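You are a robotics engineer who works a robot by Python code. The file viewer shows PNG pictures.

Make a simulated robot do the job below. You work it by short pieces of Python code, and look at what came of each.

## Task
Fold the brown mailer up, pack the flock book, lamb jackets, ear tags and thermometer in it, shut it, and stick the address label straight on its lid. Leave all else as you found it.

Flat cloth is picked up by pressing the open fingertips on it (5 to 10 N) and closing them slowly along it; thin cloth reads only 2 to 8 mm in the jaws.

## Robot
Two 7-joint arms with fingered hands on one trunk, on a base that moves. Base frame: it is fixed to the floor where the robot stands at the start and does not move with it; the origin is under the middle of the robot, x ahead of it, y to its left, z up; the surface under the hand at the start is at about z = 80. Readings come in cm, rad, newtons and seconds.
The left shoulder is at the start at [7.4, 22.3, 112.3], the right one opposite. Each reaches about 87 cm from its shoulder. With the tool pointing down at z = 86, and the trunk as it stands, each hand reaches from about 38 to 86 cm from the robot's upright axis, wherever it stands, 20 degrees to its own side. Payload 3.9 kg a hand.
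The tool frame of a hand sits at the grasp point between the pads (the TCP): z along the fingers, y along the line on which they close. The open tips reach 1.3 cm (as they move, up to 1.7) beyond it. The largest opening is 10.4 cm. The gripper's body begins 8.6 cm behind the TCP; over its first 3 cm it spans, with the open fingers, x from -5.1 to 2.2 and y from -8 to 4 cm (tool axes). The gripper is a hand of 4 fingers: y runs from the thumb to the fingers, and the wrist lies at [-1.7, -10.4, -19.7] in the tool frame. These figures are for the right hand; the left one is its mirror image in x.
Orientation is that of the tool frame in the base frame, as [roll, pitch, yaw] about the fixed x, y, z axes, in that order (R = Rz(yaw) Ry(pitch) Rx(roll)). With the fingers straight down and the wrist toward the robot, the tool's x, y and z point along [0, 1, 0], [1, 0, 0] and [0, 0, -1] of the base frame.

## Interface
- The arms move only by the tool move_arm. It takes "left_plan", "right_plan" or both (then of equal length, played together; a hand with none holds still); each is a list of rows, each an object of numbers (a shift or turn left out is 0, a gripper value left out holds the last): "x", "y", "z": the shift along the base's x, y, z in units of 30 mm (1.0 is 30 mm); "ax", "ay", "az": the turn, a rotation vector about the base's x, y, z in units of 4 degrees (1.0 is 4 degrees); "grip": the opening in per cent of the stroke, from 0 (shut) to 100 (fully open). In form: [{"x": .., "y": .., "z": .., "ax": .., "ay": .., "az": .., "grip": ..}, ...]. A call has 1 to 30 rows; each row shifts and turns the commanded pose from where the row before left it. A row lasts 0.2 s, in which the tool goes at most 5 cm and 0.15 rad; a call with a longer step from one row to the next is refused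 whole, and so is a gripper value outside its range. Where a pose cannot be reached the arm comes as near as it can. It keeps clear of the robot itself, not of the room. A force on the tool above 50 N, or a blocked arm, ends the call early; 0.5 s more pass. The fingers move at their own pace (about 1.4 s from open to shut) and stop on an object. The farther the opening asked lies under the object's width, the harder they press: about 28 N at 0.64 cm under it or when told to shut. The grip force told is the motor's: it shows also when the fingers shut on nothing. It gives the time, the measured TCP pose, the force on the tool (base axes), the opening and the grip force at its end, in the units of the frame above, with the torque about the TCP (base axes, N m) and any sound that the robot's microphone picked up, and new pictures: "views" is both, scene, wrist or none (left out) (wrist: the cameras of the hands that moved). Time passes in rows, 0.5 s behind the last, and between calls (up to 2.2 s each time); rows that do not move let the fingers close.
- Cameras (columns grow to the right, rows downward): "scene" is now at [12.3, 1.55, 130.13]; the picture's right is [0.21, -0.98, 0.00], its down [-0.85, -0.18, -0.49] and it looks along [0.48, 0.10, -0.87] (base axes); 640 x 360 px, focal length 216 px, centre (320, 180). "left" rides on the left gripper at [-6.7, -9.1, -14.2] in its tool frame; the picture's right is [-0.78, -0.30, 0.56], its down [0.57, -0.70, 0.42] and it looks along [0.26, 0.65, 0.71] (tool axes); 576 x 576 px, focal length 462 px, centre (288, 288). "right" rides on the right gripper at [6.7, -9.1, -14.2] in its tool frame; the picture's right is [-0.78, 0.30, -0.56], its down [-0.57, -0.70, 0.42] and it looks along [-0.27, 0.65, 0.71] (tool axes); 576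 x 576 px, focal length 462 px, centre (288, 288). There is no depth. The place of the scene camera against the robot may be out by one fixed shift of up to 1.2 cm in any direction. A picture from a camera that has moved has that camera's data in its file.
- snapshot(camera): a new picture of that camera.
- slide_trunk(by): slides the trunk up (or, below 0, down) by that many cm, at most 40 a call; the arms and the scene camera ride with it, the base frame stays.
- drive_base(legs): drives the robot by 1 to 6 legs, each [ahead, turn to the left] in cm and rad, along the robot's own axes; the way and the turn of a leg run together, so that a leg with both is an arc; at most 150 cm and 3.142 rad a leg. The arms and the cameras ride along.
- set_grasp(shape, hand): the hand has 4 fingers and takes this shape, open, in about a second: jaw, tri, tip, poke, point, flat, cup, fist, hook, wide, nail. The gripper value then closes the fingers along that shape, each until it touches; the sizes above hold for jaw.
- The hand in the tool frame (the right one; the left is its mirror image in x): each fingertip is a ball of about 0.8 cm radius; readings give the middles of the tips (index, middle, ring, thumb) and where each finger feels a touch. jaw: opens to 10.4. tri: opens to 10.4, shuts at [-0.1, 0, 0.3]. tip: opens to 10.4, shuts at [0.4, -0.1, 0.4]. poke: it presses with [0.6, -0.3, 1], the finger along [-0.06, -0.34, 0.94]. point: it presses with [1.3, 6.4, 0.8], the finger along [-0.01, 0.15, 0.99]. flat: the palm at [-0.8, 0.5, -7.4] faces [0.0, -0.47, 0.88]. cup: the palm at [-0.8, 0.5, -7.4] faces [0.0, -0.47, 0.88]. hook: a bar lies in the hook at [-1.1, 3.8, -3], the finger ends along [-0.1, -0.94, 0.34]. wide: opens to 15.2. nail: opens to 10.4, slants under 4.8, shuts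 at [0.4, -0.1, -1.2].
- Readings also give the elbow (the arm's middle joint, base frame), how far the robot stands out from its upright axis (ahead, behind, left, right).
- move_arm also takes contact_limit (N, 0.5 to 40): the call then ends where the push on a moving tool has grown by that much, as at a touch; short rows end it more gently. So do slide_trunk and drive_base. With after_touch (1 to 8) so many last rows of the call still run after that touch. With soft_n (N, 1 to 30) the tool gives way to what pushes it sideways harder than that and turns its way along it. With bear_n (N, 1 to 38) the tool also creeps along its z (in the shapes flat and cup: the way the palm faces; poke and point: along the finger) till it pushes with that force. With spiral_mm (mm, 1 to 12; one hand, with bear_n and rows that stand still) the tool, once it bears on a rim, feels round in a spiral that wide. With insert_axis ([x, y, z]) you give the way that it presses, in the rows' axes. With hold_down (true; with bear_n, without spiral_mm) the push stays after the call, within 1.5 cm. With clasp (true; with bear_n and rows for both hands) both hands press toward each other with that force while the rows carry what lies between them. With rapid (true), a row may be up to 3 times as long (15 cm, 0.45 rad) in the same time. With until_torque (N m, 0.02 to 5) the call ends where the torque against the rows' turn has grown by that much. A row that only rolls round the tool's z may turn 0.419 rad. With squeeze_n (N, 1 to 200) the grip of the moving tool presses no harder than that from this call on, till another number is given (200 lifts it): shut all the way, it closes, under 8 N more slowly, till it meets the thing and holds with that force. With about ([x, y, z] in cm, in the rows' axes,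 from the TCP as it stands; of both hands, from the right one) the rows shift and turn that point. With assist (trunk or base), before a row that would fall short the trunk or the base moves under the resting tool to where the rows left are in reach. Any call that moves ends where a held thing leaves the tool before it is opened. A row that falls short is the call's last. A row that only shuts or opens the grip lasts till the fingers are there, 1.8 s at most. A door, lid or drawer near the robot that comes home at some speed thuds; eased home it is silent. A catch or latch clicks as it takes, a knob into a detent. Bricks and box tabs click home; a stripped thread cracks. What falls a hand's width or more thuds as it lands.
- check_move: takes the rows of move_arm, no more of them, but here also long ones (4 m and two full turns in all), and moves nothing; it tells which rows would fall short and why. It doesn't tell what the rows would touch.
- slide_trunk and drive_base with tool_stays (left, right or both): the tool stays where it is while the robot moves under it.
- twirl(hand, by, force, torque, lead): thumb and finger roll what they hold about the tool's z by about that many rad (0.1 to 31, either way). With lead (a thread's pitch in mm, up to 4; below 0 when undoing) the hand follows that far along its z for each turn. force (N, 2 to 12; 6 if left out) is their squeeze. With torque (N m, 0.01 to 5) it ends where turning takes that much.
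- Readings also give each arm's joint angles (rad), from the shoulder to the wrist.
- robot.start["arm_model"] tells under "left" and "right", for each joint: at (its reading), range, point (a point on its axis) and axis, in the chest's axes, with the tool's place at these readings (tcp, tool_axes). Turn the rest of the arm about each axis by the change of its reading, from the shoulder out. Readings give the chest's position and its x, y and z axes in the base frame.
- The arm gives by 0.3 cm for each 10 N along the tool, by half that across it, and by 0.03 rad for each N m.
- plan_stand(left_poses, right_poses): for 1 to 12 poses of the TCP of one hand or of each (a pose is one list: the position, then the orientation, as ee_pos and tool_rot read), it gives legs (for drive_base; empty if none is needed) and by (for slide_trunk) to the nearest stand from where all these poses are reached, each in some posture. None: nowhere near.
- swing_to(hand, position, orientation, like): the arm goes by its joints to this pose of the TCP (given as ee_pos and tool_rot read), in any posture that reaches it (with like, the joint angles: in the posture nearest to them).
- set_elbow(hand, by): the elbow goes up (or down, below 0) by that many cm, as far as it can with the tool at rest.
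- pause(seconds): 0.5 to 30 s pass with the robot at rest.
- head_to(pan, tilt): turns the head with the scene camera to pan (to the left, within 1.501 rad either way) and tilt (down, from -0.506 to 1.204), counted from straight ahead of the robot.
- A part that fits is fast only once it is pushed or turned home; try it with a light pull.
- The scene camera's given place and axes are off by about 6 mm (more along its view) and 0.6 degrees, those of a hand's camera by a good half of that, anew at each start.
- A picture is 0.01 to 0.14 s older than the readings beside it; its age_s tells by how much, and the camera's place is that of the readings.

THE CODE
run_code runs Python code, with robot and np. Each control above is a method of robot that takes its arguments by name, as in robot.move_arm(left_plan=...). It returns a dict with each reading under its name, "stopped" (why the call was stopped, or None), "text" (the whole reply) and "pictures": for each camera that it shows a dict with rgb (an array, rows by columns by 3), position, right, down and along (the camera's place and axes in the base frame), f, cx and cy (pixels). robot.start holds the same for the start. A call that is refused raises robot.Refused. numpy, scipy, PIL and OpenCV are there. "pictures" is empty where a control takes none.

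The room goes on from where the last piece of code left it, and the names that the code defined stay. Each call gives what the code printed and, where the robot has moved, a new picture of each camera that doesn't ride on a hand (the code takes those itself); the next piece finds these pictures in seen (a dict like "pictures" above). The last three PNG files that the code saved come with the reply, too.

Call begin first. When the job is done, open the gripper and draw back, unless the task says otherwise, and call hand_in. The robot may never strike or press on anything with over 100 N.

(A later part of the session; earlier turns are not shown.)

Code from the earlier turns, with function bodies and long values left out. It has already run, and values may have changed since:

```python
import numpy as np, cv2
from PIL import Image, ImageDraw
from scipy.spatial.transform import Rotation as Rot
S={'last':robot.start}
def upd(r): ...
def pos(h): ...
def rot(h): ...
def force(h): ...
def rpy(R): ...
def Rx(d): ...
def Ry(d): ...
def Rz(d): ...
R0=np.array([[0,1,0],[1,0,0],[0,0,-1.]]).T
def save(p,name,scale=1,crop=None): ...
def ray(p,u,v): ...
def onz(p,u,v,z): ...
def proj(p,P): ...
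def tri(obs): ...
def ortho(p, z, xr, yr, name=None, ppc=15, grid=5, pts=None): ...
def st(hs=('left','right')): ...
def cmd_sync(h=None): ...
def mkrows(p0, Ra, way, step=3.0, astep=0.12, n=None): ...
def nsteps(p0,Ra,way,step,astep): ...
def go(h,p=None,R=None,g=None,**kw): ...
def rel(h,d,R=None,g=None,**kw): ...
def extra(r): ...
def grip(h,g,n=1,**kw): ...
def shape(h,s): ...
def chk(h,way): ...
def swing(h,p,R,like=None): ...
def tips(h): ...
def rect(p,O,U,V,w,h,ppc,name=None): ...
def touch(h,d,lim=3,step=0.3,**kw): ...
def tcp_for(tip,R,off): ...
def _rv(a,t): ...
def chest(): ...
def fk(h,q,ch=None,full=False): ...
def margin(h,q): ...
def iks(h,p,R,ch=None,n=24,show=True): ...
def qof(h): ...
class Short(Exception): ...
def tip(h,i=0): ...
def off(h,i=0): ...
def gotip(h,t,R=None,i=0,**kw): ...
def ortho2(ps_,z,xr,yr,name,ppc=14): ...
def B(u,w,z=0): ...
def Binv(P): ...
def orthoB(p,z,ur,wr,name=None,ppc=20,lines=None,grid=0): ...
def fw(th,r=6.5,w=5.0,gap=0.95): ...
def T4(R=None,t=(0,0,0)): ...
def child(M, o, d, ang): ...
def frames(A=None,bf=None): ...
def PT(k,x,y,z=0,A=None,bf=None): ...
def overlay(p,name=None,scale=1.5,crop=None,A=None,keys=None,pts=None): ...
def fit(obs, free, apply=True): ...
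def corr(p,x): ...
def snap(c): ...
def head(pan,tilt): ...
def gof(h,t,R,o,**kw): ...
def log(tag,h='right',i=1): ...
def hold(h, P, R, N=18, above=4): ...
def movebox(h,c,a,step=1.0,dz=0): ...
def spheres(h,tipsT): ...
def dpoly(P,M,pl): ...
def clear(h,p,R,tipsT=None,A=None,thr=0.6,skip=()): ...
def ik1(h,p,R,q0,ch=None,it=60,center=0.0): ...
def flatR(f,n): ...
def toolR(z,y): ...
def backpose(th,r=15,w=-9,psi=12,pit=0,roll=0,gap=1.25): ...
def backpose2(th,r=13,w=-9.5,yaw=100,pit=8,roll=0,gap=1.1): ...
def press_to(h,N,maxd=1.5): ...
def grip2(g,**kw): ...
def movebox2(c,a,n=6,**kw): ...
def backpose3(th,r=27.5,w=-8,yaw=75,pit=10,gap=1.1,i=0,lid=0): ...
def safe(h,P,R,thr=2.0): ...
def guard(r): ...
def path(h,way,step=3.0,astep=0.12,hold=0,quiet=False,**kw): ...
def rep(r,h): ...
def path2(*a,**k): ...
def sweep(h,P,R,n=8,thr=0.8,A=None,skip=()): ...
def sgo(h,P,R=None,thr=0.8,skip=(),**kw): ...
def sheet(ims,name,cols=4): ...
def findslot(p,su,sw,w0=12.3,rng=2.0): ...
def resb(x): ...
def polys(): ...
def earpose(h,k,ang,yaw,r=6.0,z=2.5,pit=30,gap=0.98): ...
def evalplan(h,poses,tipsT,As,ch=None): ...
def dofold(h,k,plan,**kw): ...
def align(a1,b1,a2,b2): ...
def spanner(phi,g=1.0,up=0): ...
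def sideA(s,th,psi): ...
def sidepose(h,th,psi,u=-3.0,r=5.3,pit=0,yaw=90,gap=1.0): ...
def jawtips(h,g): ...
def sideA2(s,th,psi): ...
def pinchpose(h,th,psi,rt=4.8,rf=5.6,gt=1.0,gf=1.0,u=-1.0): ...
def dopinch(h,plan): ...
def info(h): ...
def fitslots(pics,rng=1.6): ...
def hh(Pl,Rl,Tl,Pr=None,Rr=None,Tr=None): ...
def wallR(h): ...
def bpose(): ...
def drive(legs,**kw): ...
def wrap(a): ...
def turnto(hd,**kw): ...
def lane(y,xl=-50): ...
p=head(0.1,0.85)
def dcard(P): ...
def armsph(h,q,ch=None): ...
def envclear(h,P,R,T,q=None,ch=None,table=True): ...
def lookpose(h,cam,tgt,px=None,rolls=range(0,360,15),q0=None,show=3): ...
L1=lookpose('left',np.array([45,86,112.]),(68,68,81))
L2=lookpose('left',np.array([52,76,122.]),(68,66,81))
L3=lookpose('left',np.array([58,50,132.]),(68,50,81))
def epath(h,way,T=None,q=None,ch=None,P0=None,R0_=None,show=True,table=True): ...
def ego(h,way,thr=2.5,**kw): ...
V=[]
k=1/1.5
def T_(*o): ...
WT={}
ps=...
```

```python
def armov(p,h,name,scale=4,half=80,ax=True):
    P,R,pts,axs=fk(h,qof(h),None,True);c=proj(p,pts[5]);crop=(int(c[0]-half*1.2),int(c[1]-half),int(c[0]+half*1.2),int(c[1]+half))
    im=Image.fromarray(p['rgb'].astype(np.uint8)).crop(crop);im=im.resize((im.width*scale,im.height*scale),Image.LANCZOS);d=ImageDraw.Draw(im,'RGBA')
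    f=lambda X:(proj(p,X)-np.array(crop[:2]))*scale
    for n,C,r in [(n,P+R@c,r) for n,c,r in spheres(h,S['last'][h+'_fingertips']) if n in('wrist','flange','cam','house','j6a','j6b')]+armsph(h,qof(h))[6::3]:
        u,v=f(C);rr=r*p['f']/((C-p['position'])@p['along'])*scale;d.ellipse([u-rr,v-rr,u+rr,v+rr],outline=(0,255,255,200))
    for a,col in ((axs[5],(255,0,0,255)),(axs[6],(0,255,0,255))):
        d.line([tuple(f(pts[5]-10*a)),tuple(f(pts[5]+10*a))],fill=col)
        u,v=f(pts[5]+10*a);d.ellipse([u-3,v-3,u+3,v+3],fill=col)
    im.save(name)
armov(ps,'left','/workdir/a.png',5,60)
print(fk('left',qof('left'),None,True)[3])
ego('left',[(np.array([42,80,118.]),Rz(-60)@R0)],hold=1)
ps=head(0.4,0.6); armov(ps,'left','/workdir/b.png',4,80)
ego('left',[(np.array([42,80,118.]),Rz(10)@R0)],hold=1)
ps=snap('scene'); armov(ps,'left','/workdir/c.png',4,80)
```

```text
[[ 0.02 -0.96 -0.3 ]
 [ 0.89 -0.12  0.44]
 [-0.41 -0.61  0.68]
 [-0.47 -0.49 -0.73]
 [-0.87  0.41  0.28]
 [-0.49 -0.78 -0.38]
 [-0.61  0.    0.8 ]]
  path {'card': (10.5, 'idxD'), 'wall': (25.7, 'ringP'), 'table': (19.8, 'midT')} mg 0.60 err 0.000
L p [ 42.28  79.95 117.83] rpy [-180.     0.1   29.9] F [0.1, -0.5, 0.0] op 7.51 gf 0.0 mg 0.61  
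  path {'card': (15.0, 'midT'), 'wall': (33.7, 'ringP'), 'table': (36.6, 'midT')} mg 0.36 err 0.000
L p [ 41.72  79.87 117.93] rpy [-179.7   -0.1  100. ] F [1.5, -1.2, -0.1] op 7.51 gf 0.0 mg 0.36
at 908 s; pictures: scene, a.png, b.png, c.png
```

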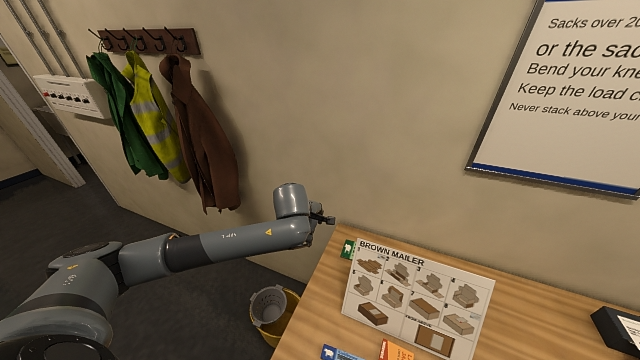

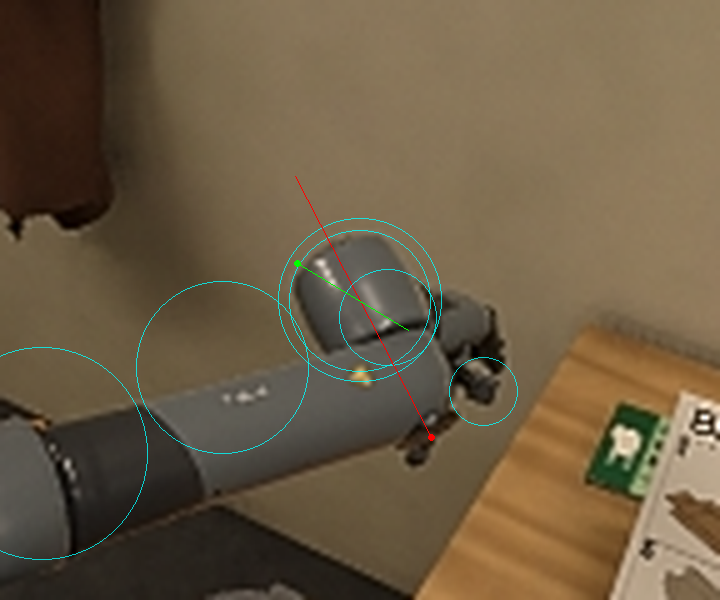

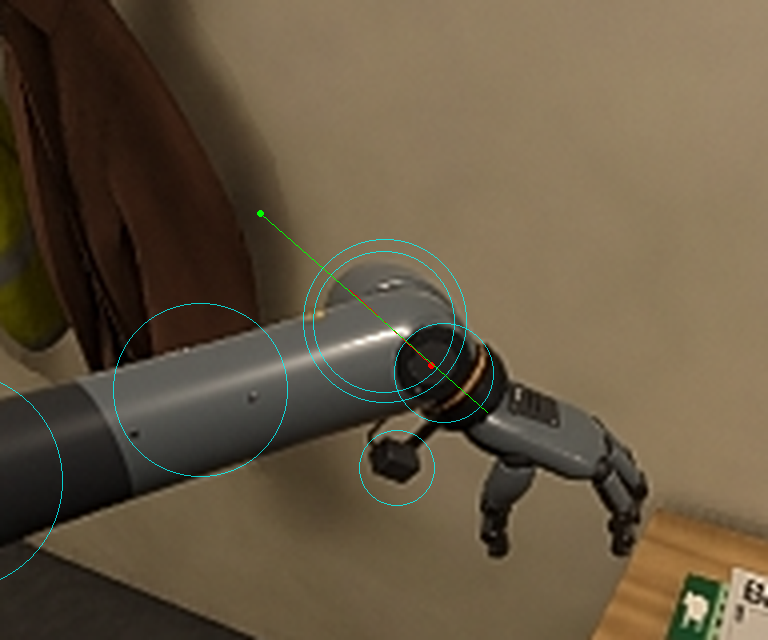

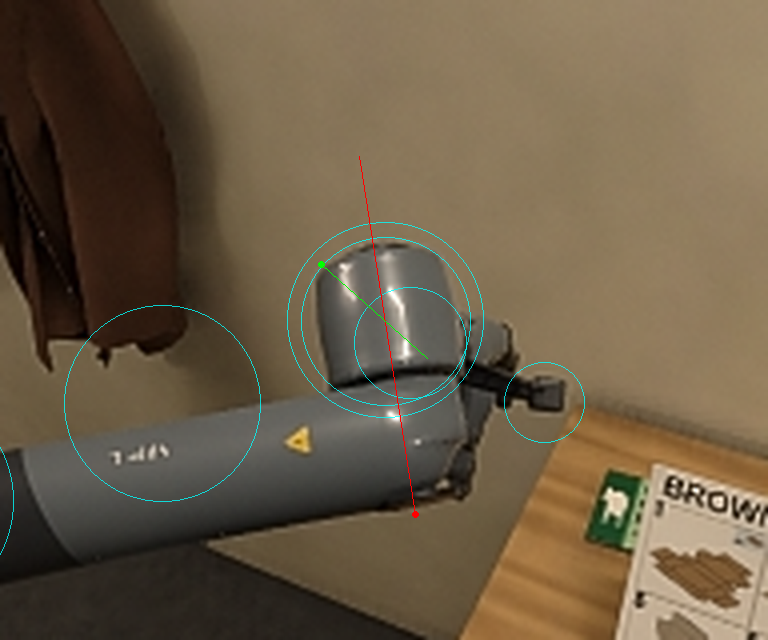

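```python
def armsph(h,q,ch=None):
    P,R,pts,axs=fk(h,q,ch,True);out=[];a=axs[5]*(1 if h=='left' else A6R)
    for s in np.linspace(0,1,6): out.append(('upper',pts[1]+(pts[3]-pts[1])*s,6.0))
    for s in np.linspace(0,1,12): out.append(('fore',pts[3]+(pts[5]+6.3*a-pts[3])*s,5.5-1.5*s))
    out.append(('cap',pts[5]+7.0*a,4.0))
    return out
# mirror check for right arm
qq=np.array([0.5,1,0,1.5,1,-1,0.]);c0=(np.zeros(3),np.eye(3))
al=fk('left',qq,c0,True)[3][5];ar=fk('right',qq,c0,True)[3][5];A6R=float(np.sign((al*[1,-1,1])@ar));print(A6R,al,ar)
def mkch(x,y,hd,z): return (np.array([x,y,z],float),Rz(hd))
Rb=Rz(2.7)@Rx(-5)@R0
print(Rb)
Pb=np.array([68.3,70.9,81.2])
for (x,y,hd,z) in [(-8,60,0,120),(-8,75,0,120),(-8,75,0,135),(-6,90,-15,120),(-6,90,-15,135),(-10,100,-30,125)]:
    ch=mkch(x,y,hd,z);print((x,y,hd,z))
    for q in iks('left',Pb,Rb,ch,n=12,show=False)[:4]:
        print('   ',q,'m %.2f'%margin('left',q),envclear('left',Pb,Rb,WT[80],q,ch,table=False))
```

```text
-1.0 [-0.09 -1.   -0.01] [ 0.09 -1.    0.01]
[[-0.05  1.    0.  ]
 [ 1.    0.05 -0.09]
 [-0.09  0.   -1.  ]]
(-8, 60, 0, 120)
    [ 1.14  0.5  -1.41  0.95  0.85 -0.71  1.11] m 0.90 {'card': (-0.7, 'fore'), 'wall': (7.2, 'idxD')}
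    [ 1.24  0.47 -1.43  0.56 -1.78  0.61 -2.59] m 0.42 {'card': (2.4, 'wrist'), 'wall': (7.2, 'idxD')}
    [ 1.3  -0.33  1.55  0.57 -1.17 -0.66  0.01] m 0.07 {'card': (-4.3, 'fore'), 'wall': (7.2, 'idxD')}
(-8, 75, 0, 120)
(-8, 75, 0, 135)
(-6, 90, -15, 120)
    [ 1.27  0.05 -1.55  0.47  0.92 -0.82  1.38] m 0.43 {'card': (0.3, 'cap'), 'wall': (7.2, 'idxD')}
    [ 1.16 -0.18  0.72  0.41  2.31  0.83 -2.52] m 0.22 {'card': (2.4, 'wrist'), 'wall': (7.2, 'idxD')}
(-6, 90, -15, 135)
(-10, 100, -30, 125)
at 908 s; pictures: none, as the robot has not moved
```

```python
Pb=np.array([68.2,72.0,81.2])
def swivels(h,P,R,q,ch,n=5,da=0.15):
    out=[q]
    for sg in (1,-1):
        qq=q.copy()
        for i in range(n):
            pp,Rt,pts,axs=fk(h,qq,ch,True);J=np.r_[np.cross(axs,pp-pts).T/30,axs.T];nv=np.linalg.svd(J)[2][-1]
            if i==0: ref=nv*sg*np.sign(nv[2])
            nv*=np.sign(nv@ref);ref=nv
            qq,e=ik1(h,P,R,qq+nv*da*2,ch)
            if e>2e-3 or margin(h,qq)<0.05: break
            out=out+[qq] if sg>0 else [qq]+out
    return out
for (x,y,hd,z) in [(-4,50,0,112),(-4,50,0,122),(-4,50,0,132),(-6,52,-10,120)]:
    ch=mkch(x,y,hd,z);print((x,y,hd,z))
    for q in iks('left',Pb,Rb,ch,n=16,show=False)[:4]:
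        print('   ',q,'m %.2f'%margin('left',q),envclear('left',Pb,Rb,WT[80],q,ch,table=False)['card'],'elb',fk('left',q,ch,True)[2][3],[envclear('left',Pb,Rb,WT[80],s,ch,table=False)['card'][0] for s in swivels('left',Pb,Rb,q,ch)])
```

```text
(-4, 50, 0, 112)
    [ 0.76  0.72 -0.71  1.4   0.66 -1.07  0.75] m 0.94 (-1.0, 'fore') elb [24.79 87.08 98.22] [0.4, 0.0, -0.2, -0.4, -0.6, -1.0, -1.4, -1.7, -2.5, -3.2, -3.5]
    [ 1.22  0.97 -1.35  1.1  -1.8   0.71 -2.55] m 0.45 (3.1, 'wrist') elb [ 28.08  89.22 110.41] [3.1, 3.1, 3.1, 3.1, 3.1, 3.1, 3.1, 3.1, 3.1, 3.1, 3.1]
    [ 1.69 -0.31  2.12  1.1  -1.15 -0.81 -0.65] m 0.09 (-3.6, 'fore') elb [ 30.2   57.35 111.4 ] [-3.6, -3.5]
(-4, 50, 0, 122)
    [ 0.66  0.52 -0.64  1.17  0.5  -0.9   0.65] m 0.92 (-1.7, 'fore') elb [ 23.63  82.83 103.57] [0.6, 0.1, -0.3, -0.7, -1.3, -1.7, -2.0, -2.6, -3.4, -4.1, -4.3]
    [ 1.12  0.81 -1.44  0.88 -1.77  0.53 -2.6 ] m 0.40 (3.1, 'wrist') elb [ 29.06  86.23 115.76] [3.1, 3.1, 3.1, 3.1, 3.1, 3.1, 3.1, 3.1, 3.1, 3.1, 3.1]
    [ 1.4   0.76 -2.09  0.89 -1.21  0.29 -2.64] m 0.36 (3.1, 'wrist') elb [ 31.44  83.59 120.98] [3.1, 3.1, 3.1, 3.1, 3.1, 3.1, 3.1, 3.1]
    [ 1.42 -0.29  1.95  0.9  -1.01 -0.69 -0.61] m 0.11 (-3.2, 'fore') elb [ 30.1   60.06 114.8 ] [-3.9, -3.7, -3.5, -3.4, -3.3, -3.2, -3.2, -3.1]
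(-4, 50, 0, 132)
    [ 0.92  0.56 -1.45  0.82  0.78 -0.42  1.07] m 0.79 (-0.6, 'fore') elb [ 27.66  81.49 117.78] [3.1, 3.1, 2.1, 1.1, 0.2, -0.6, -1.2, -1.8, -2.2, -2.4, -2.6]
    [ 1.04 -0.14  1.4   0.47 -0.79 -0.53 -0.29] m 0.26 (-4.3, 'fore') elb [ 28.72  66.71 117.39] [-3.8, -4.1, -4.4, -4.6, -4.4, -4.3, -4.1, -4.0, -3.9, -3.8, -3.8]
    [ 0.71  0.25  0.08  0.52 -2.74  0.61  3.  ] m 0.00 (3.1, 'wrist') elb [ 25.46  77.   113.12] [3.1]
(-6, 52, -10, 120)
    [ 0.67  0.92 -0.9   1.36  0.67 -0.82  0.97] m 1.15 (-0.4, 'cap') elb [ 26.1   88.81 107.36] [2.3, 1.5, 0.8, 0.3, -0.1, -0.4, -0.8, -1.3, -1.7, -2.2, -3.1]
    [ 1.03  1.05 -1.34  1.05 -1.86  0.58 -2.48] m 0.52 (3.1, 'wrist') elb [ 29.82  88.48 115.35] [3.1, 3.1, 3.1, 3.1, 3.1, 3.1, 3.1, 3.1, 3.1, 3.1, 3.1]
    [ 1.4  -0.22  1.91  1.08 -0.91 -0.78 -0.65] m 0.18 (-3.5, 'fore') elb [ 30.47  57.74 112.85] [-3.6, -3.4, -3.3, -3.4, -3.5, -3.5, -3.5, -3.4]
at 908 s; pictures: none, as the robot has not moved
```

```python
ego('left',[(np.array([40,84,122.]),Rz(0)@R0)],hold=1)
b=bpose(); drive([[-12,0]])
b=bpose(); tgt=np.array([-10,50.5]); d=tgt-b[:2]; hd=np.arctan2(d[1],d[0])
drive([[0,hd-b[2]],[np.linalg.norm(d),0],[0,-hd]])
p=head(0.0,1.2); save(p,'/workdir/a.png',2)
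ortho(p,30,(-20,60),(0,110),'/workdir/b.png',ppc=6,grid=10)
```

```text
path {'card': (19.0, 'idxT'), 'wall': (36.0, 'idxP'), 'table': (38.7, 'midT')} mg 0.26 err 0.000
L p [ 40.01  84.17 121.92] rpy [179.7   0.1  89.7] F [-0.9, -0.2, 0.2] op 7.52 gf 0.1 mg 0.26  
base [-25.31  56.01   0.01] None []
base [-9.75 50.6   0.01] None []
at 916 s; pictures: scene, a.png, b.png
```

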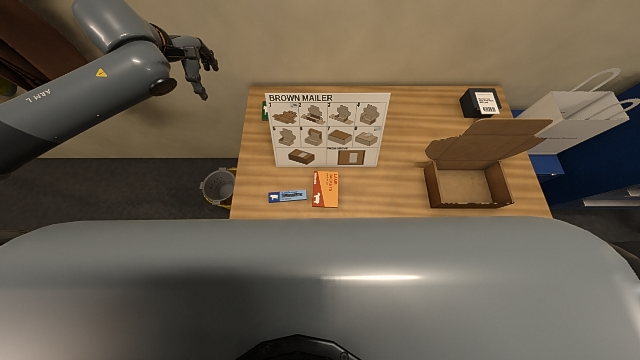

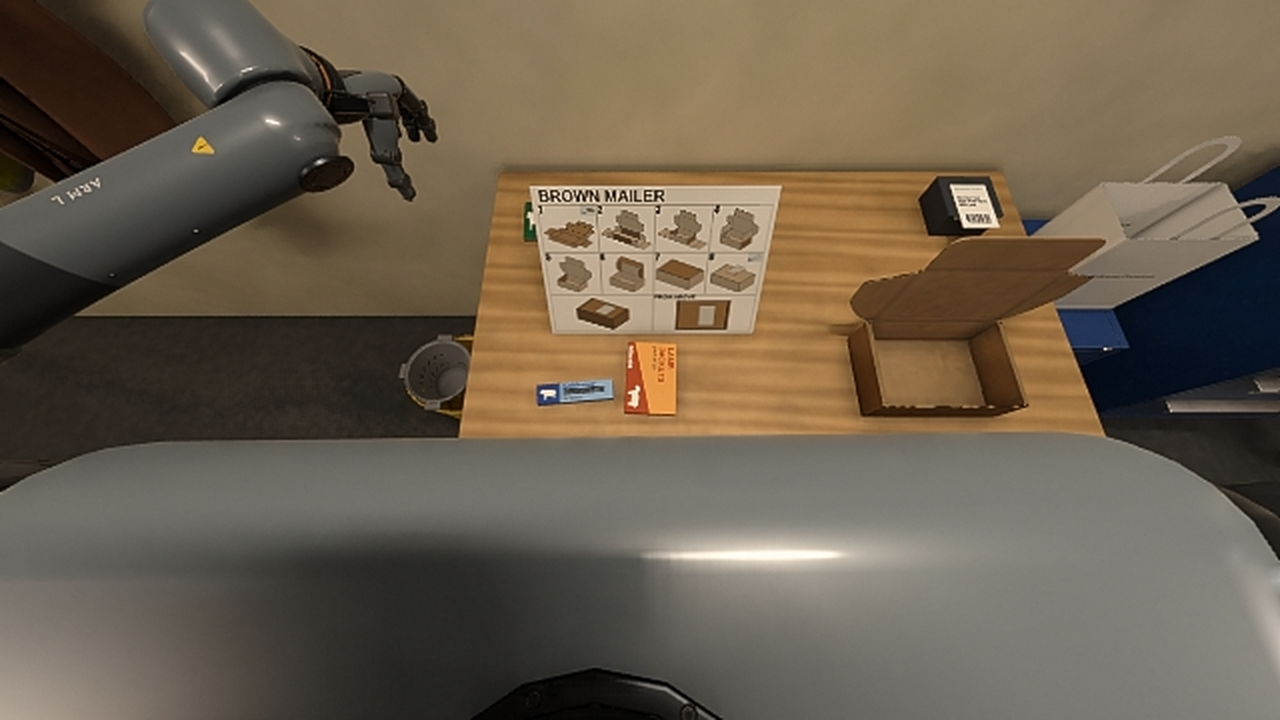

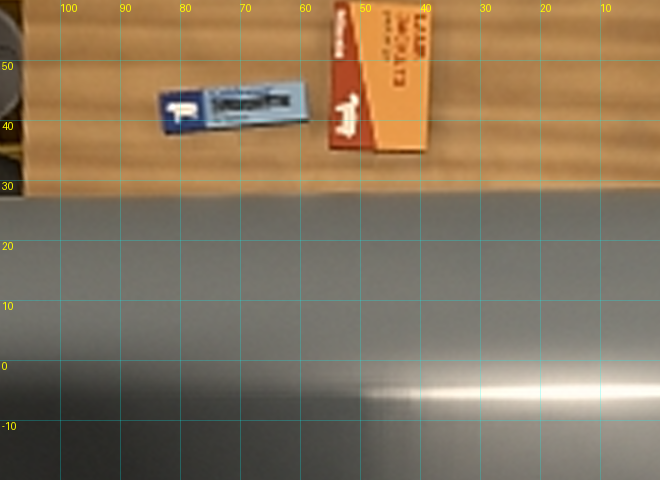

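```python
head(0.45,0.8)
drive([[-4-bpose()[0],0]])
print(pos('left'))
P=np.array([48,95,125.])
qs=iks('left',P,Rb,n=16)
```

```text
base [-3.48 50.82  0.02] None []
[ 50.22  78.27 121.64]
l [-0.18  1.28  0.21  2.06  1.14 -1.1   0.46] m 0.46 elb [  2.77 101.01 138.73] wr [ 37.41  97.89 144.43]
l [ 0.17  2.05 -0.55  2.1   1.49 -0.43  0.68] m 0.42 elb [  5.33  99.29 159.08] wr [ 37.41  97.89 144.43]
l [ 1.84 -0.    2.07  1.77 -1.04 -1.37 -1.43] m 0.40 elb [ 33.21  64.99 153.18] wr [ 37.41  97.89 144.43]
l [1.92 0.02 2.33 2.09 2.2  1.33 1.32] m 0.24 elb [ 32.79  64.65 155.  ] wr [ 37.41  97.89 144.43]
l [ 0.11  0.71  0.56  1.75 -2.27  1.55  2.97] m 0.03 elb [  8.74  93.   126.13] wr [ 37.41  97.89 144.43]
at 919 s; pictures: scene
```

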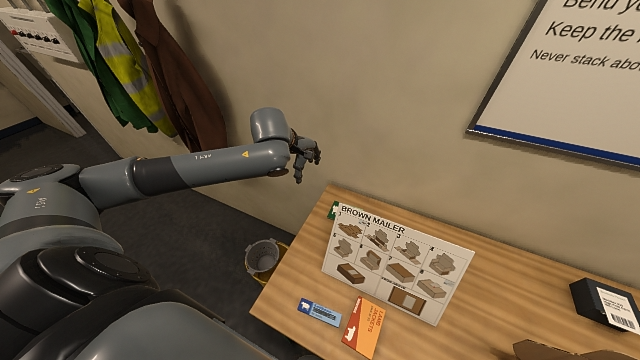

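```python
ego('left',[(np.array([56,96,126.]),Rb)],hold=1)
r=upd(robot.slide_trunk(by=118-S['last']['chest position'][2])); st('left'); print(S['last']['chest position'])
qg=[q for q in iks('left',Pb,Rb,n=16,show=False) if q[4]<-1 and q[5]>0][0]; print(qg)
# walk back from the grasp to the free pose in the flipped branch
m,e,qf=epath('left',[(Pb+[0,0,2.5],Rb),(Pb+[-2,14,3],Rb),(np.array([62,92,95.]),Rb),(np.array([58,96,104.]),Rb)],T=WT[80],q=qg,P0=Pb,R0_=Rb,table=False); print(qf)
```

```text
path {'card': (18.2, 'idxT'), 'wall': (20.9, 'idxD'), 'table': (41.1, 'midT')} mg 0.32 err 0.000
L p [ 55.63  95.97 126.31] rpy [180.    4.9  92.7] F [-1.0, 0.3, -0.7] op 7.52 gf 0.0 mg 0.73  
left p [55.67 96.01 97.7 ] rpy [179.9   4.9  92.5] F [-0.4, -0.5, -1.0] open 7.52 gf 0.1 q [ 0.33  1.46 -0.31  1.78  1.29 -0.96  0.46] elb [ 10.03 101.38 115.44]
t 925.6 stopped None
[-3.7, 50.6, 118.02]
[ 1.18  0.86 -1.43  0.99 -1.81  0.6  -2.54]
  path {'card': (2.4, 'wrist'), 'wall': (7.3, 'idxD')} mg 0.00 err 0.095
[ 0.75  1.62 -0.71  1.38 -1.46  0.94 -3.  ]
at 926 s; pictures: scene
```

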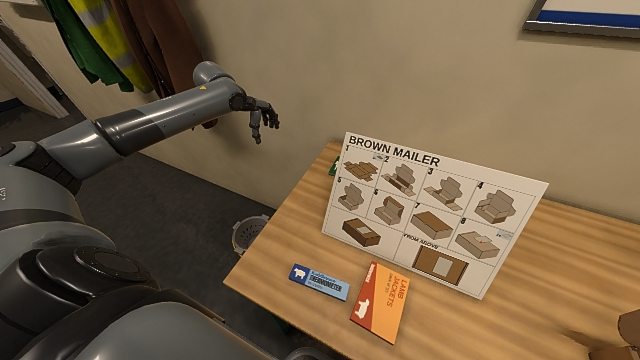

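```python
def RB(yaw,roll=5,pit=0): return Rz(yaw)@Rx(-roll)@Ry(pit)@R0
WAY=[(Pb+[0,0.5,1.6],RB(2.7)),(np.array([67.5,78,83.5]),RB(8)),(np.array([65,86,87.]),RB(22)),(np.array([59,92,98.]),RB(35))]
q=qg;Pa,Ra=Pb,Rb
for w in WAY:
    m,e,q=epath('left',[w],T=WT[80],q=q,P0=Pa,R0_=Ra,table=False);Pa,Ra=w;print(q)
qf=q
print(robot.check_move(left_plan=mkrows(pos('left'),rot('left'),[WAY[-1]],n=[1]))['text'])
```

```text
path {'card': (3.0, 'wrist'), 'wall': (7.3, 'idxD')} mg 0.45 err 0.000
[ 1.19  0.9  -1.42  1.03 -1.8   0.63 -2.55]
  path {'card': (4.7, 'wrist'), 'wall': (7.6, 'idxD')} mg 0.48 err 0.000
[ 1.18  1.   -1.42  1.07 -1.79  0.63 -2.51]
  path {'card': (5.7, 'cam'), 'wall': (8.8, 'idxD')} mg 0.60 err 0.000
[ 1.2   1.21 -1.44  1.22 -1.88  0.72 -2.25]
  path {'card': (7.8, 'cam'), 'wall': (12.3, 'idxD')} mg 0.82 err 0.000
[ 1.32  1.54 -1.4   1.52 -1.86  0.96 -2.08]
every row is in reach
left fingertips at the last pose, as now bent (base frame): [[63.2, 93.7, 97.6], [62.1, 95.5, 97.5], [60.7, 97.4, 97.6], [55.1, 89.3, 97.6]]
at 926 s; pictures: scene
```

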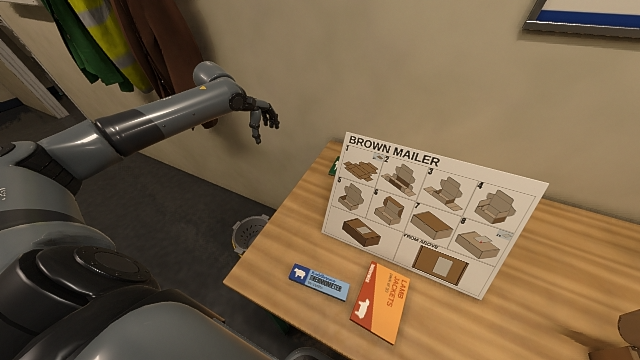

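```python
Pf,Rf=np.array([54,102,104.]),RB(42)
m,e,q1=epath('left',[(Pf,Rf)],T=WT[80],q=qf,P0=WAY[-1][0],R0_=WAY[-1][1])
q0=qof('left')
for s in np.linspace(0,1,9):
    q=q0+(q1-q0)*s;P,R=fk('left',q);print(np.round(P),envclear('left',P,R,WT[50],q))
```

```text
path {'card': (15.3, 'cam'), 'wall': (18.5, 'idxD'), 'table': (19.5, 'thT')} mg 0.76 err 0.000
[56. 96. 98.] {'card': (21.3, 'cam'), 'wall': (21.2, 'idxD'), 'table': (19.0, 'idxT')}
[ 62. 101. 105.] {'card': (23.2, 'cam'), 'wall': (15.3, 'ringD'), 'table': (27.6, 'idxT')}
[ 66. 102. 115.] {'card': (24.0, 'cap'), 'wall': (12.2, 'ringT'), 'table': (33.0, 'cam')}
[ 68.  97. 123.] {'card': (25.1, 'cap'), 'wall': (11.4, 'midT'), 'table': (34.3, 'upper')}
[ 68.  90. 127.] {'card': (23.3, 'ringK'), 'wall': (11.9, 'idxT'), 'table': (34.4, 'upper')}
[ 66.  85. 124.] {'card': (20.3, 'ringP'), 'wall': (13.3, 'idxT'), 'table': (34.5, 'upper')}
[ 64.  84. 117.] {'card': (18.2, 'thT'), 'wall': (15.6, 'idxT'), 'table': (30.1, 'ringD')}
[ 60.  90. 109.] {'card': (17.5, 'thT'), 'wall': (19.1, 'idxD'), 'table': (26.1, 'ringT')}
[ 54. 102. 104.] {'card': (24.0, 'cam'), 'wall': (23.7, 'idxD'), 'table': (26.3, 'thT')}
at 926 s; pictures: none, as the robot has not moved
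```

```python
swing('left',Pf,Rf,like=q1); print(qof('left'))
def state(h,T=None): print('   q',qof(h),envclear(h,pos(h),rot(h),S['last'][h+'_fingertips'] if T is None else T,qof(h)))
grip('left',85)
for w in (WAY[3],WAY[2],(np.array([68,79,85.]),RB(8))):
    ego('left',[w],step=2,thr=2.5); state('left')
pl=snap('left'); save(pl,'/workdir/b.png',1.3)
ps=snap('scene'); armov(ps,'left','/workdir/a.png',5,60)
```

```text
L p [ 53.98 101.97 103.97] rpy [180.    5.  132.1] F [-0.4, -0.5, -0.3] op 7.52 gf 0.1 mg 0.76  
[ 1.29  1.78 -1.35  1.51 -1.72  1.   -2.24]
L p [ 53.97 101.97 103.96] rpy [180.    5.  132.1] F [0.0, -0.12, 0.13] op 12.77 gf 0.1 mg 0.76  
  path {'card': (12.5, 'cam'), 'wall': (16.9, 'idxD'), 'table': (17.7, 'thT')} mg 0.81 err 0.000
L p [59.14 91.98 98.02] rpy [-179.8    5.   125.1] F [0.1, -0.3, 0.5] op 12.77 gf 0.1 mg 0.92  
   q [ 1.32  1.54 -1.41  1.51 -1.86  0.96 -2.09] {'card': (12.5, 'cam'), 'wall': (16.8, 'idxD'), 'table': (17.7, 'thT')}
  path {'card': (7.7, 'cam'), 'wall': (10.4, 'idxD'), 'table': (6.6, 'thT')} mg 0.76 err 0.000
L p [64.98 85.95 87.01] rpy [179.7   5.  111.7] F [0.3, -0.6, -0.3] op 12.77 gf 0.1 mg 0.76  
   q [ 1.2   1.21 -1.44  1.23 -1.89  0.72 -2.24] {'card': (7.6, 'cam'), 'wall': (10.4, 'idxD'), 'table': (6.5, 'thT')}
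  path {'card': (5.6, 'cam'), 'wall': (7.2, 'idxD'), 'table': (4.5, 'ringT')} mg 0.44 err 0.000
L p [68.04 79.21 85.11] rpy [-179.9    4.9   98. ] F [-0.4, 0.8, -0.2] op 12.77 gf 0.1 mg 0.43  
   q [ 1.18  1.02 -1.4   1.05 -1.75  0.65 -2.57] {'card': (5.7, 'cam'), 'wall': (7.1, 'idxD'), 'table': (4.6, 'ringT')}
at 937 s; pictures: scene, b.png, a.png
```

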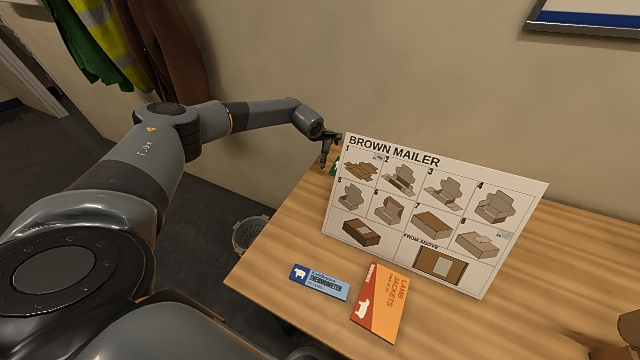

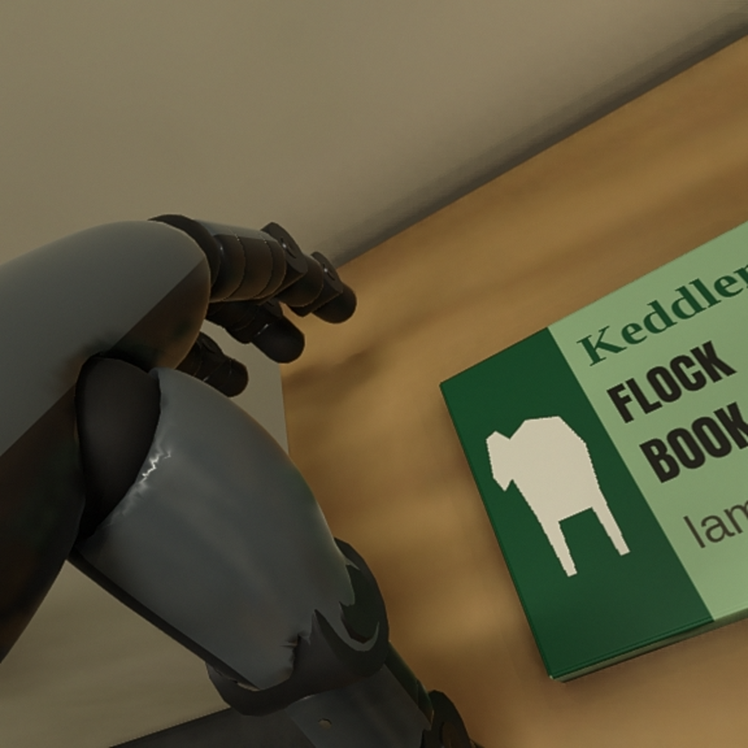

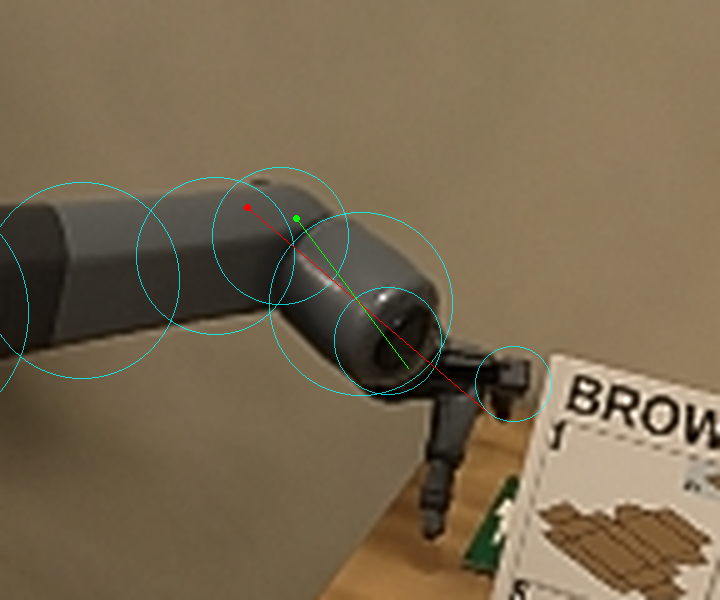

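```python
print(onz(pl,441/1.3,384/1.3,81.35),onz(pl,553/1.3,679/1.3,81.35))
Rg=RB(2.7,5,-1.0)
print((Pb+WT[70]@Rg.T))
ego('left',[(np.array([68.1,75,83.2]),Rg),(np.array([68.2,72.0,82.6]),Rg)],step=1.0,thr=1.0,contact_limit=3); state('left')
grip('left',78)
print(tips('left'))
pl=snap('left'); save(pl,'/workdir/b.png',1.3)
ps=snap('scene'); armov(ps,'left','/workdir/a.png',5,60)
```

```text
[73.18 77.58 81.35] [62.85 77.04 81.35]
[[73.88 71.06 80.95]
 [74.3  73.36 80.89]
 [74.14 75.83 81.08]
 [62.1  71.72 80.98]]
  path {'card': (2.6, 'wrist'), 'wall': (7.1, 'idxD'), 'table': (2.0, 'thT')} mg 0.41 err 0.000
L p [68.07 71.98 82.44] rpy [179.2   4.9  92.9] F [0.2, 0.4, 0.4] op 12.77 gf 0.0 mg 0.51  
   q [ 1.19  0.89 -1.42  1.04 -1.85  0.62 -2.49] {'card': (2.5, 'wrist'), 'wall': (7.2, 'idxD'), 'table': (1.9, 'thT')}
L p [68.06 72.01 82.44] rpy [179.2   4.9  93. ] F [0.11, -0.09, -0.17] op 11.93 gf 0.1 mg 0.51  
[[74.42 71.13 82.66]
 [74.7  73.42 82.4 ]
 [74.52 75.98 82.62]
 [61.89 71.69 82.47]]
at 941 s; pictures: scene, b.png, a.png
```

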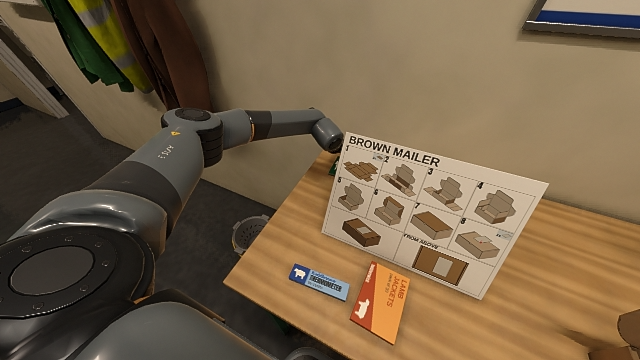

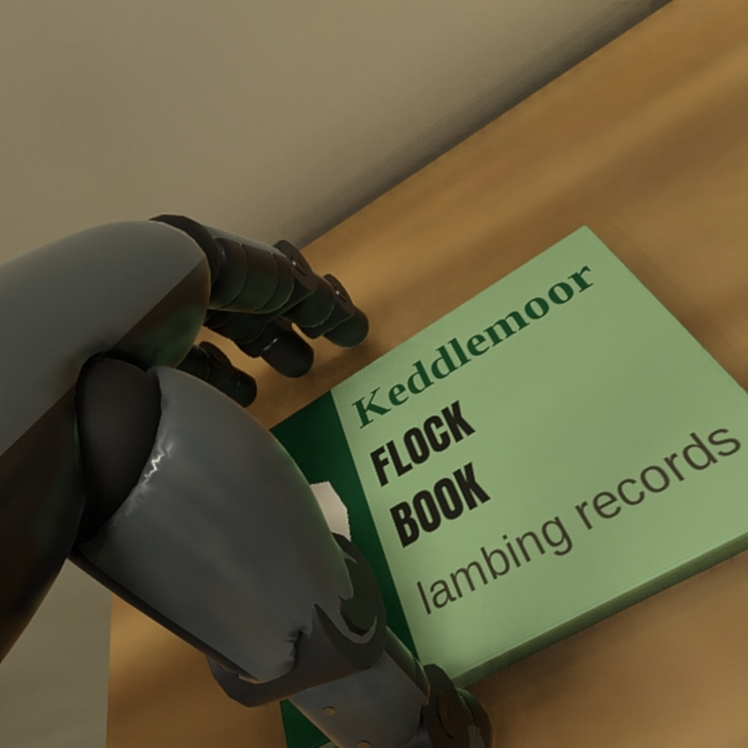

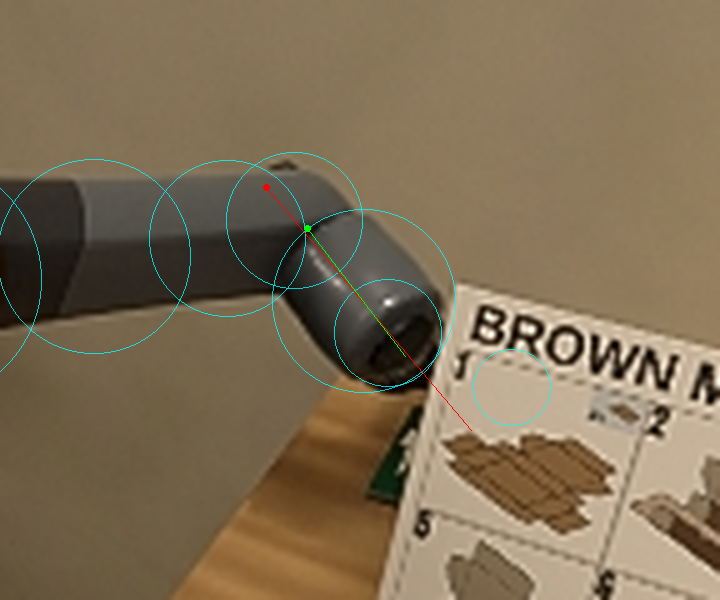

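```python
grip('left',82)
go('left',np.array([68.2,72.0,80.6]),Rg,step=0.3,contact_limit=2.5); print(tips('left'),S['last']['left_touch'] if 'left_touch' in S['last'] else None)
```

```text
L p [68.07 72.01 82.44] rpy [179.2   4.9  93. ] F [-0.23, -0.15, -0.01] op 12.53 gf 0.0 mg 0.51  
L p [68.24 71.81 80.65] rpy [179.2   5.2  92.6] F [0.3, -0.7, -0.3] op 12.56 gf 0.0 mg 0.48  
[[75.13 70.88 81.17]
 [75.21 73.26 80.83]
 [75.11 75.8  80.93]
 [61.11 71.43 80.92]] None
at 944 s; pictures: scene
```

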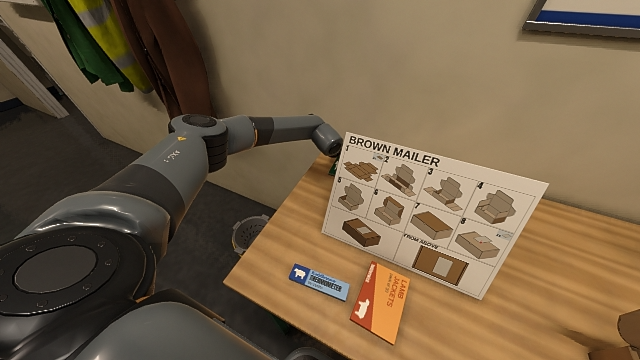

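```python
go('left',np.array([68.2,72.0,80.0]),Rg,step=0.12,contact_limit=2.0,hold=2); print(tips('left'),S['last'].get('left_touch'))
```

```text
L p [68.18 71.99 80.74] rpy [178.6   5.2  92.4] F [-0.7, -0.3, 0.8] op 12.45 gf 0.1 mg 0.49 -m-- contact stop in row 4 
[[75.07 71.05 81.33]
 [75.26 73.49 81.01]
 [75.05 75.96 81.08]
 [61.04 71.63 80.95]] [None, [1.62, 7.4, 0.58], None, None]
at 945 s; pictures: scene
```

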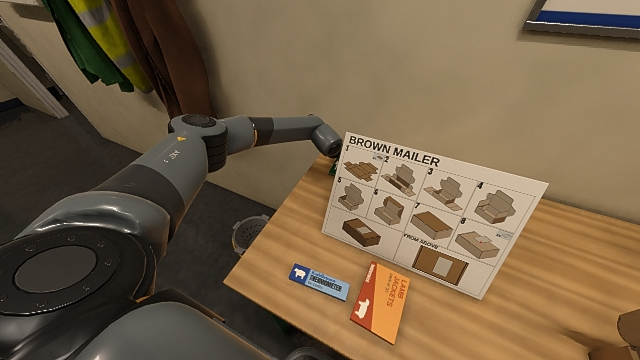

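```python
go('left',np.array([68.2,72.0,81.2]),Rg,step=0.3,hold=1)
grip('left',50,n=3,squeeze_n=22); print(tips('left'),S['last'].get('left_touch'))
pl=snap('left'); save(pl,'/workdir/b.png',1.3)
```

```text
L p [68.25 71.98 80.94] rpy [178.9   4.8  92.4] F [0.7, 0.9, -0.2] op 12.5 gf 0.0 mg 0.49  
L p [68.23 71.99 81.26] rpy [178.8   5.   92.5] F [-0.39, -0.18, 2.45] op 10.08 gf 21.9 mg 0.49 imrT 
[[74.02 71.09 81.16]
 [73.86 73.29 80.83]
 [73.66 75.67 81.09]
 [62.16 71.78 81.03]] [[-1.21, 5.01, 0.2], [1.11, 5.14, 0.32], [3.4, 5.05, -0.09], [-0.02, -5.42, -0.06]]
at 947 s; pictures: scene, b.png
```

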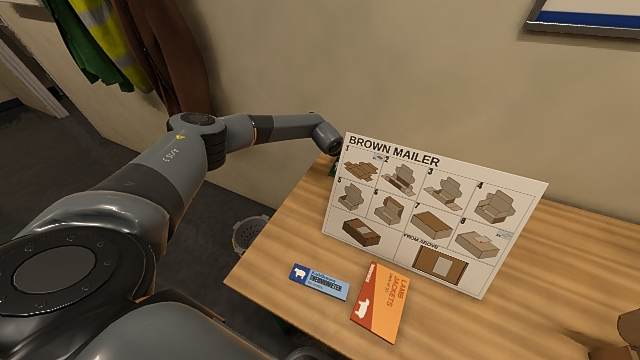

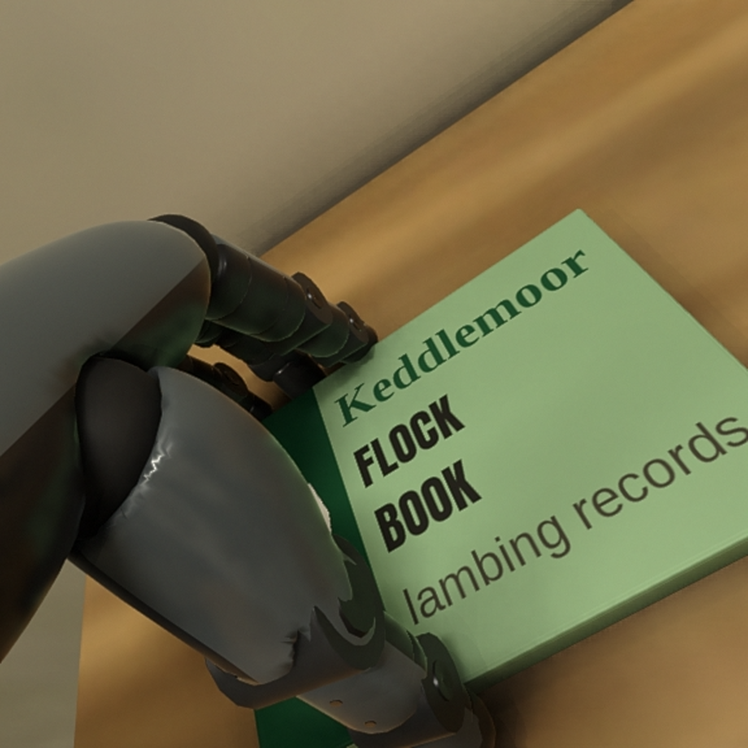

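```python
BOOK0=(pos('left').copy(),rot('left').copy())
go('left',pos('left')+[0,0.4,1.6],Rg,step=0.3,hold=4); print(S['last'].get('left_touch'),S['last']['left_wrist_torque'])
pl2=snap('left'); save(pl2,'/workdir/b.png',1.3)
```

```text
L p [68.33 72.42 82.51] rpy [179.3   5.1  93. ] F [0.13, 0.27, -1.28] op 10.09 gf 21.8 mg 0.48 imrT 
[[-1.18, 5.12, 0.51], [1.15, 5.13, 0.34], [3.36, 5.04, -0.04], [0.04, -5.38, -0.06]] [0.04, 0.02, 0.01]
at 949 s; pictures: scene, b.png
```

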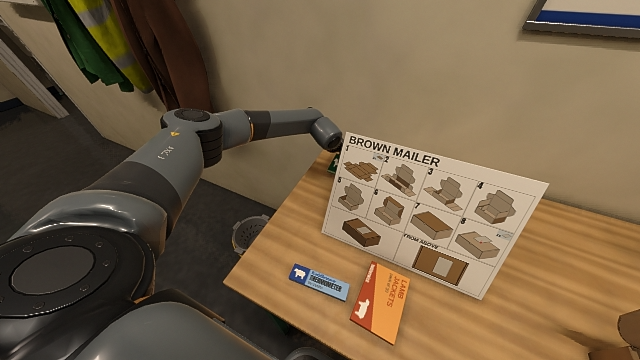

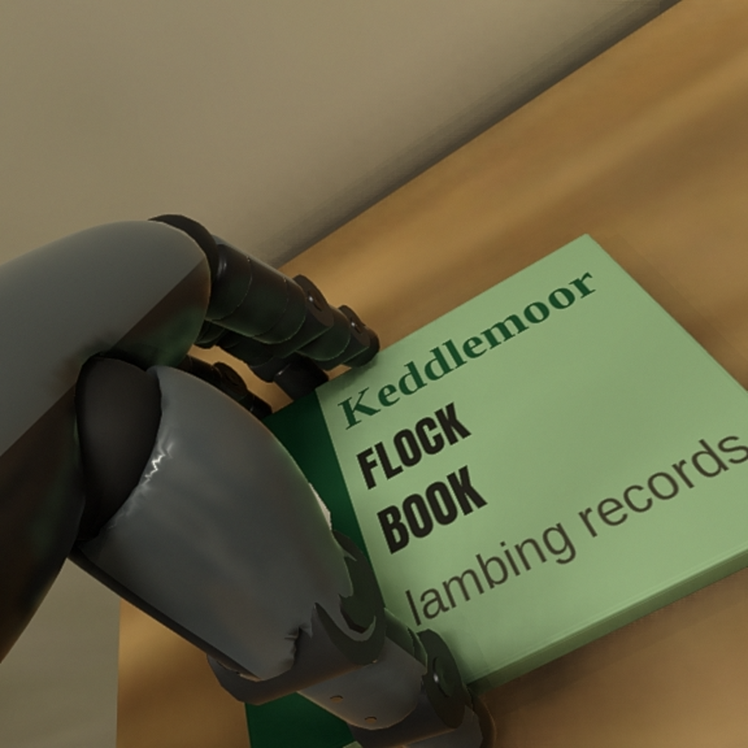

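```python
go('left',pos('left')+[-0.3,4.0,1.2],Rg,step=0.5,hold=4); print(S['last'].get('left_touch'),S['last']['left_wrist_torque']); state('left')
pl3=snap('left'); save(pl3,'/workdir/b.png',1.3)
r=upd(robot.pause(seconds=3)); rep(r,'left'); print(r.get('left_touch'))
pl4=snap('left'); save(pl4,'/workdir/c.png',1.3)
```

```text
L p [68.08 76.26 83.82] rpy [179.2   5.1  92.6] F [-0.11, 0.0, -1.3] op 10.07 gf 22.3 mg 0.35 imrT 
[[-1.22, 5.16, 0.47], [1.14, 5.05, 0.44], [3.32, 5.01, 0.0], [0.05, -5.42, 0.0]] [0.04, -0.03, 0.03]
   q [ 1.16  0.98 -1.39  1.05 -1.74  0.61 -2.65] {'card': (4.9, 'cam'), 'wall': (8.3, 'idxD'), 'table': (2.5, 'midT')}
L p [68.06 76.24 83.82] rpy [179.2   5.1  92.6] F [-0.04, -0.05, -0.36] op 7.58 gf 0.0 mg 0.35  
None
at 955 s; pictures: scene, b.png, c.png
```

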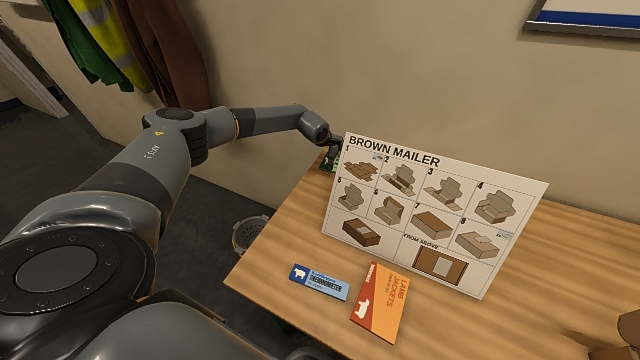

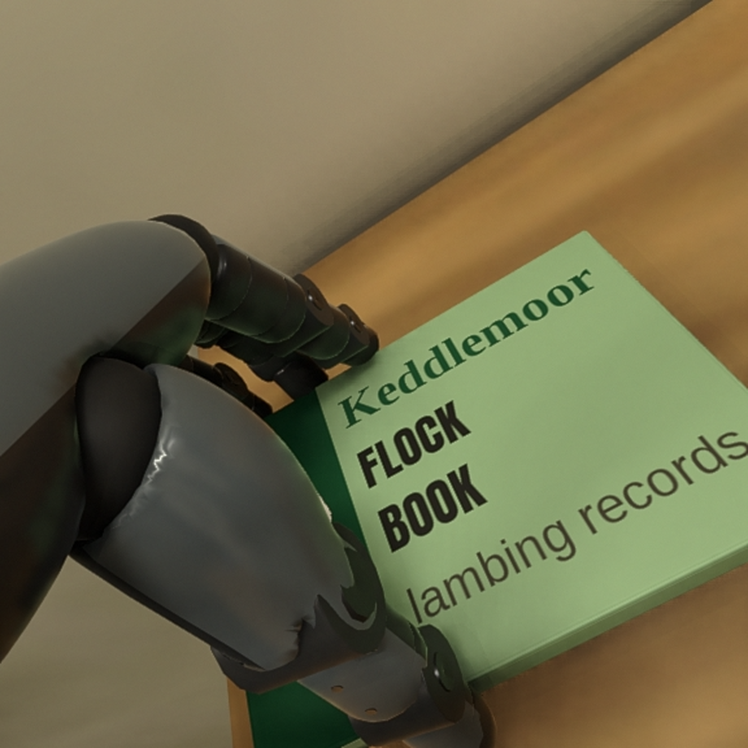

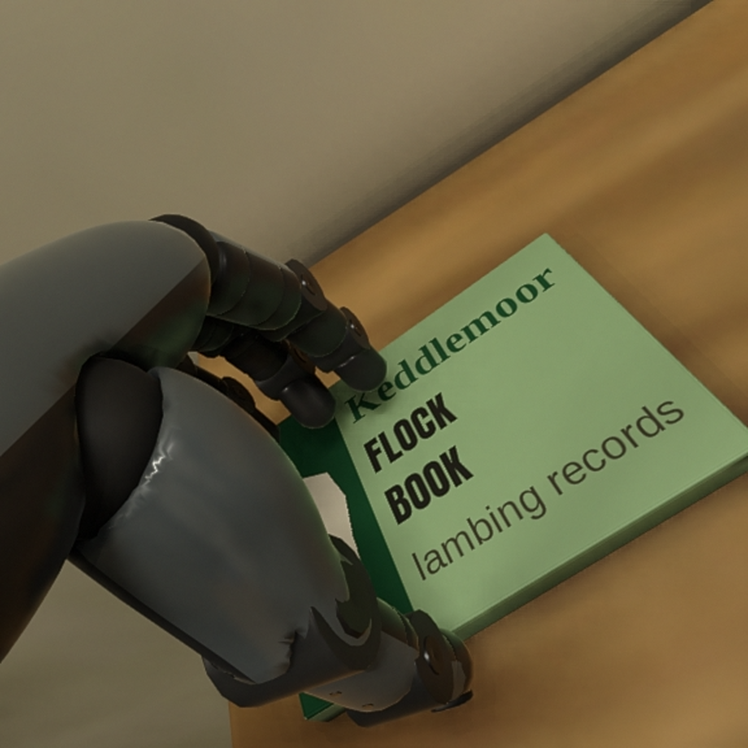

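```python
k=1/1.3
a=onz(pl4,546*k,233*k,81.35);b=onz(pl4,279*k,424*k,81.35);c=onz(pl4,304*k,716*k,81.35);d=onz(pl4,747*k,455*k,81.35)
print(a,b,c,d)
grip('left',85,squeeze_n=200)
go('left',pos('left')+[0,5,3],RB(12),step=1.5,hold=2); state('left')
pl=snap('left'); save(pl,'/workdir/b.png',1.3)
ortho(pl,81.35,(58,80),(60,88),'/workdir/c.png',ppc=30,grid=2)
```

```text
[75.37 68.12 81.35] [74.1  80.49 81.35] [63.8  81.5  81.35] [65.11 67.5  81.35]
L p [68.06 76.24 83.82] rpy [179.2   5.1  92.6] F [0.18, -0.05, 0.28] op 13.09 gf 0.0 mg 0.35  
L p [67.79 81.47 86.84] rpy [179.7   4.9 101.6] F [0.21, 0.61, 0.06] op 13.11 gf 0.1 mg 0.50  
   q [ 1.19  1.08 -1.39  1.09 -1.78  0.68 -2.51] {'card': (6.0, 'cam'), 'wall': (7.4, 'idxD'), 'table': (6.3, 'midT')}
at 958 s; pictures: scene, b.png, c.png
```

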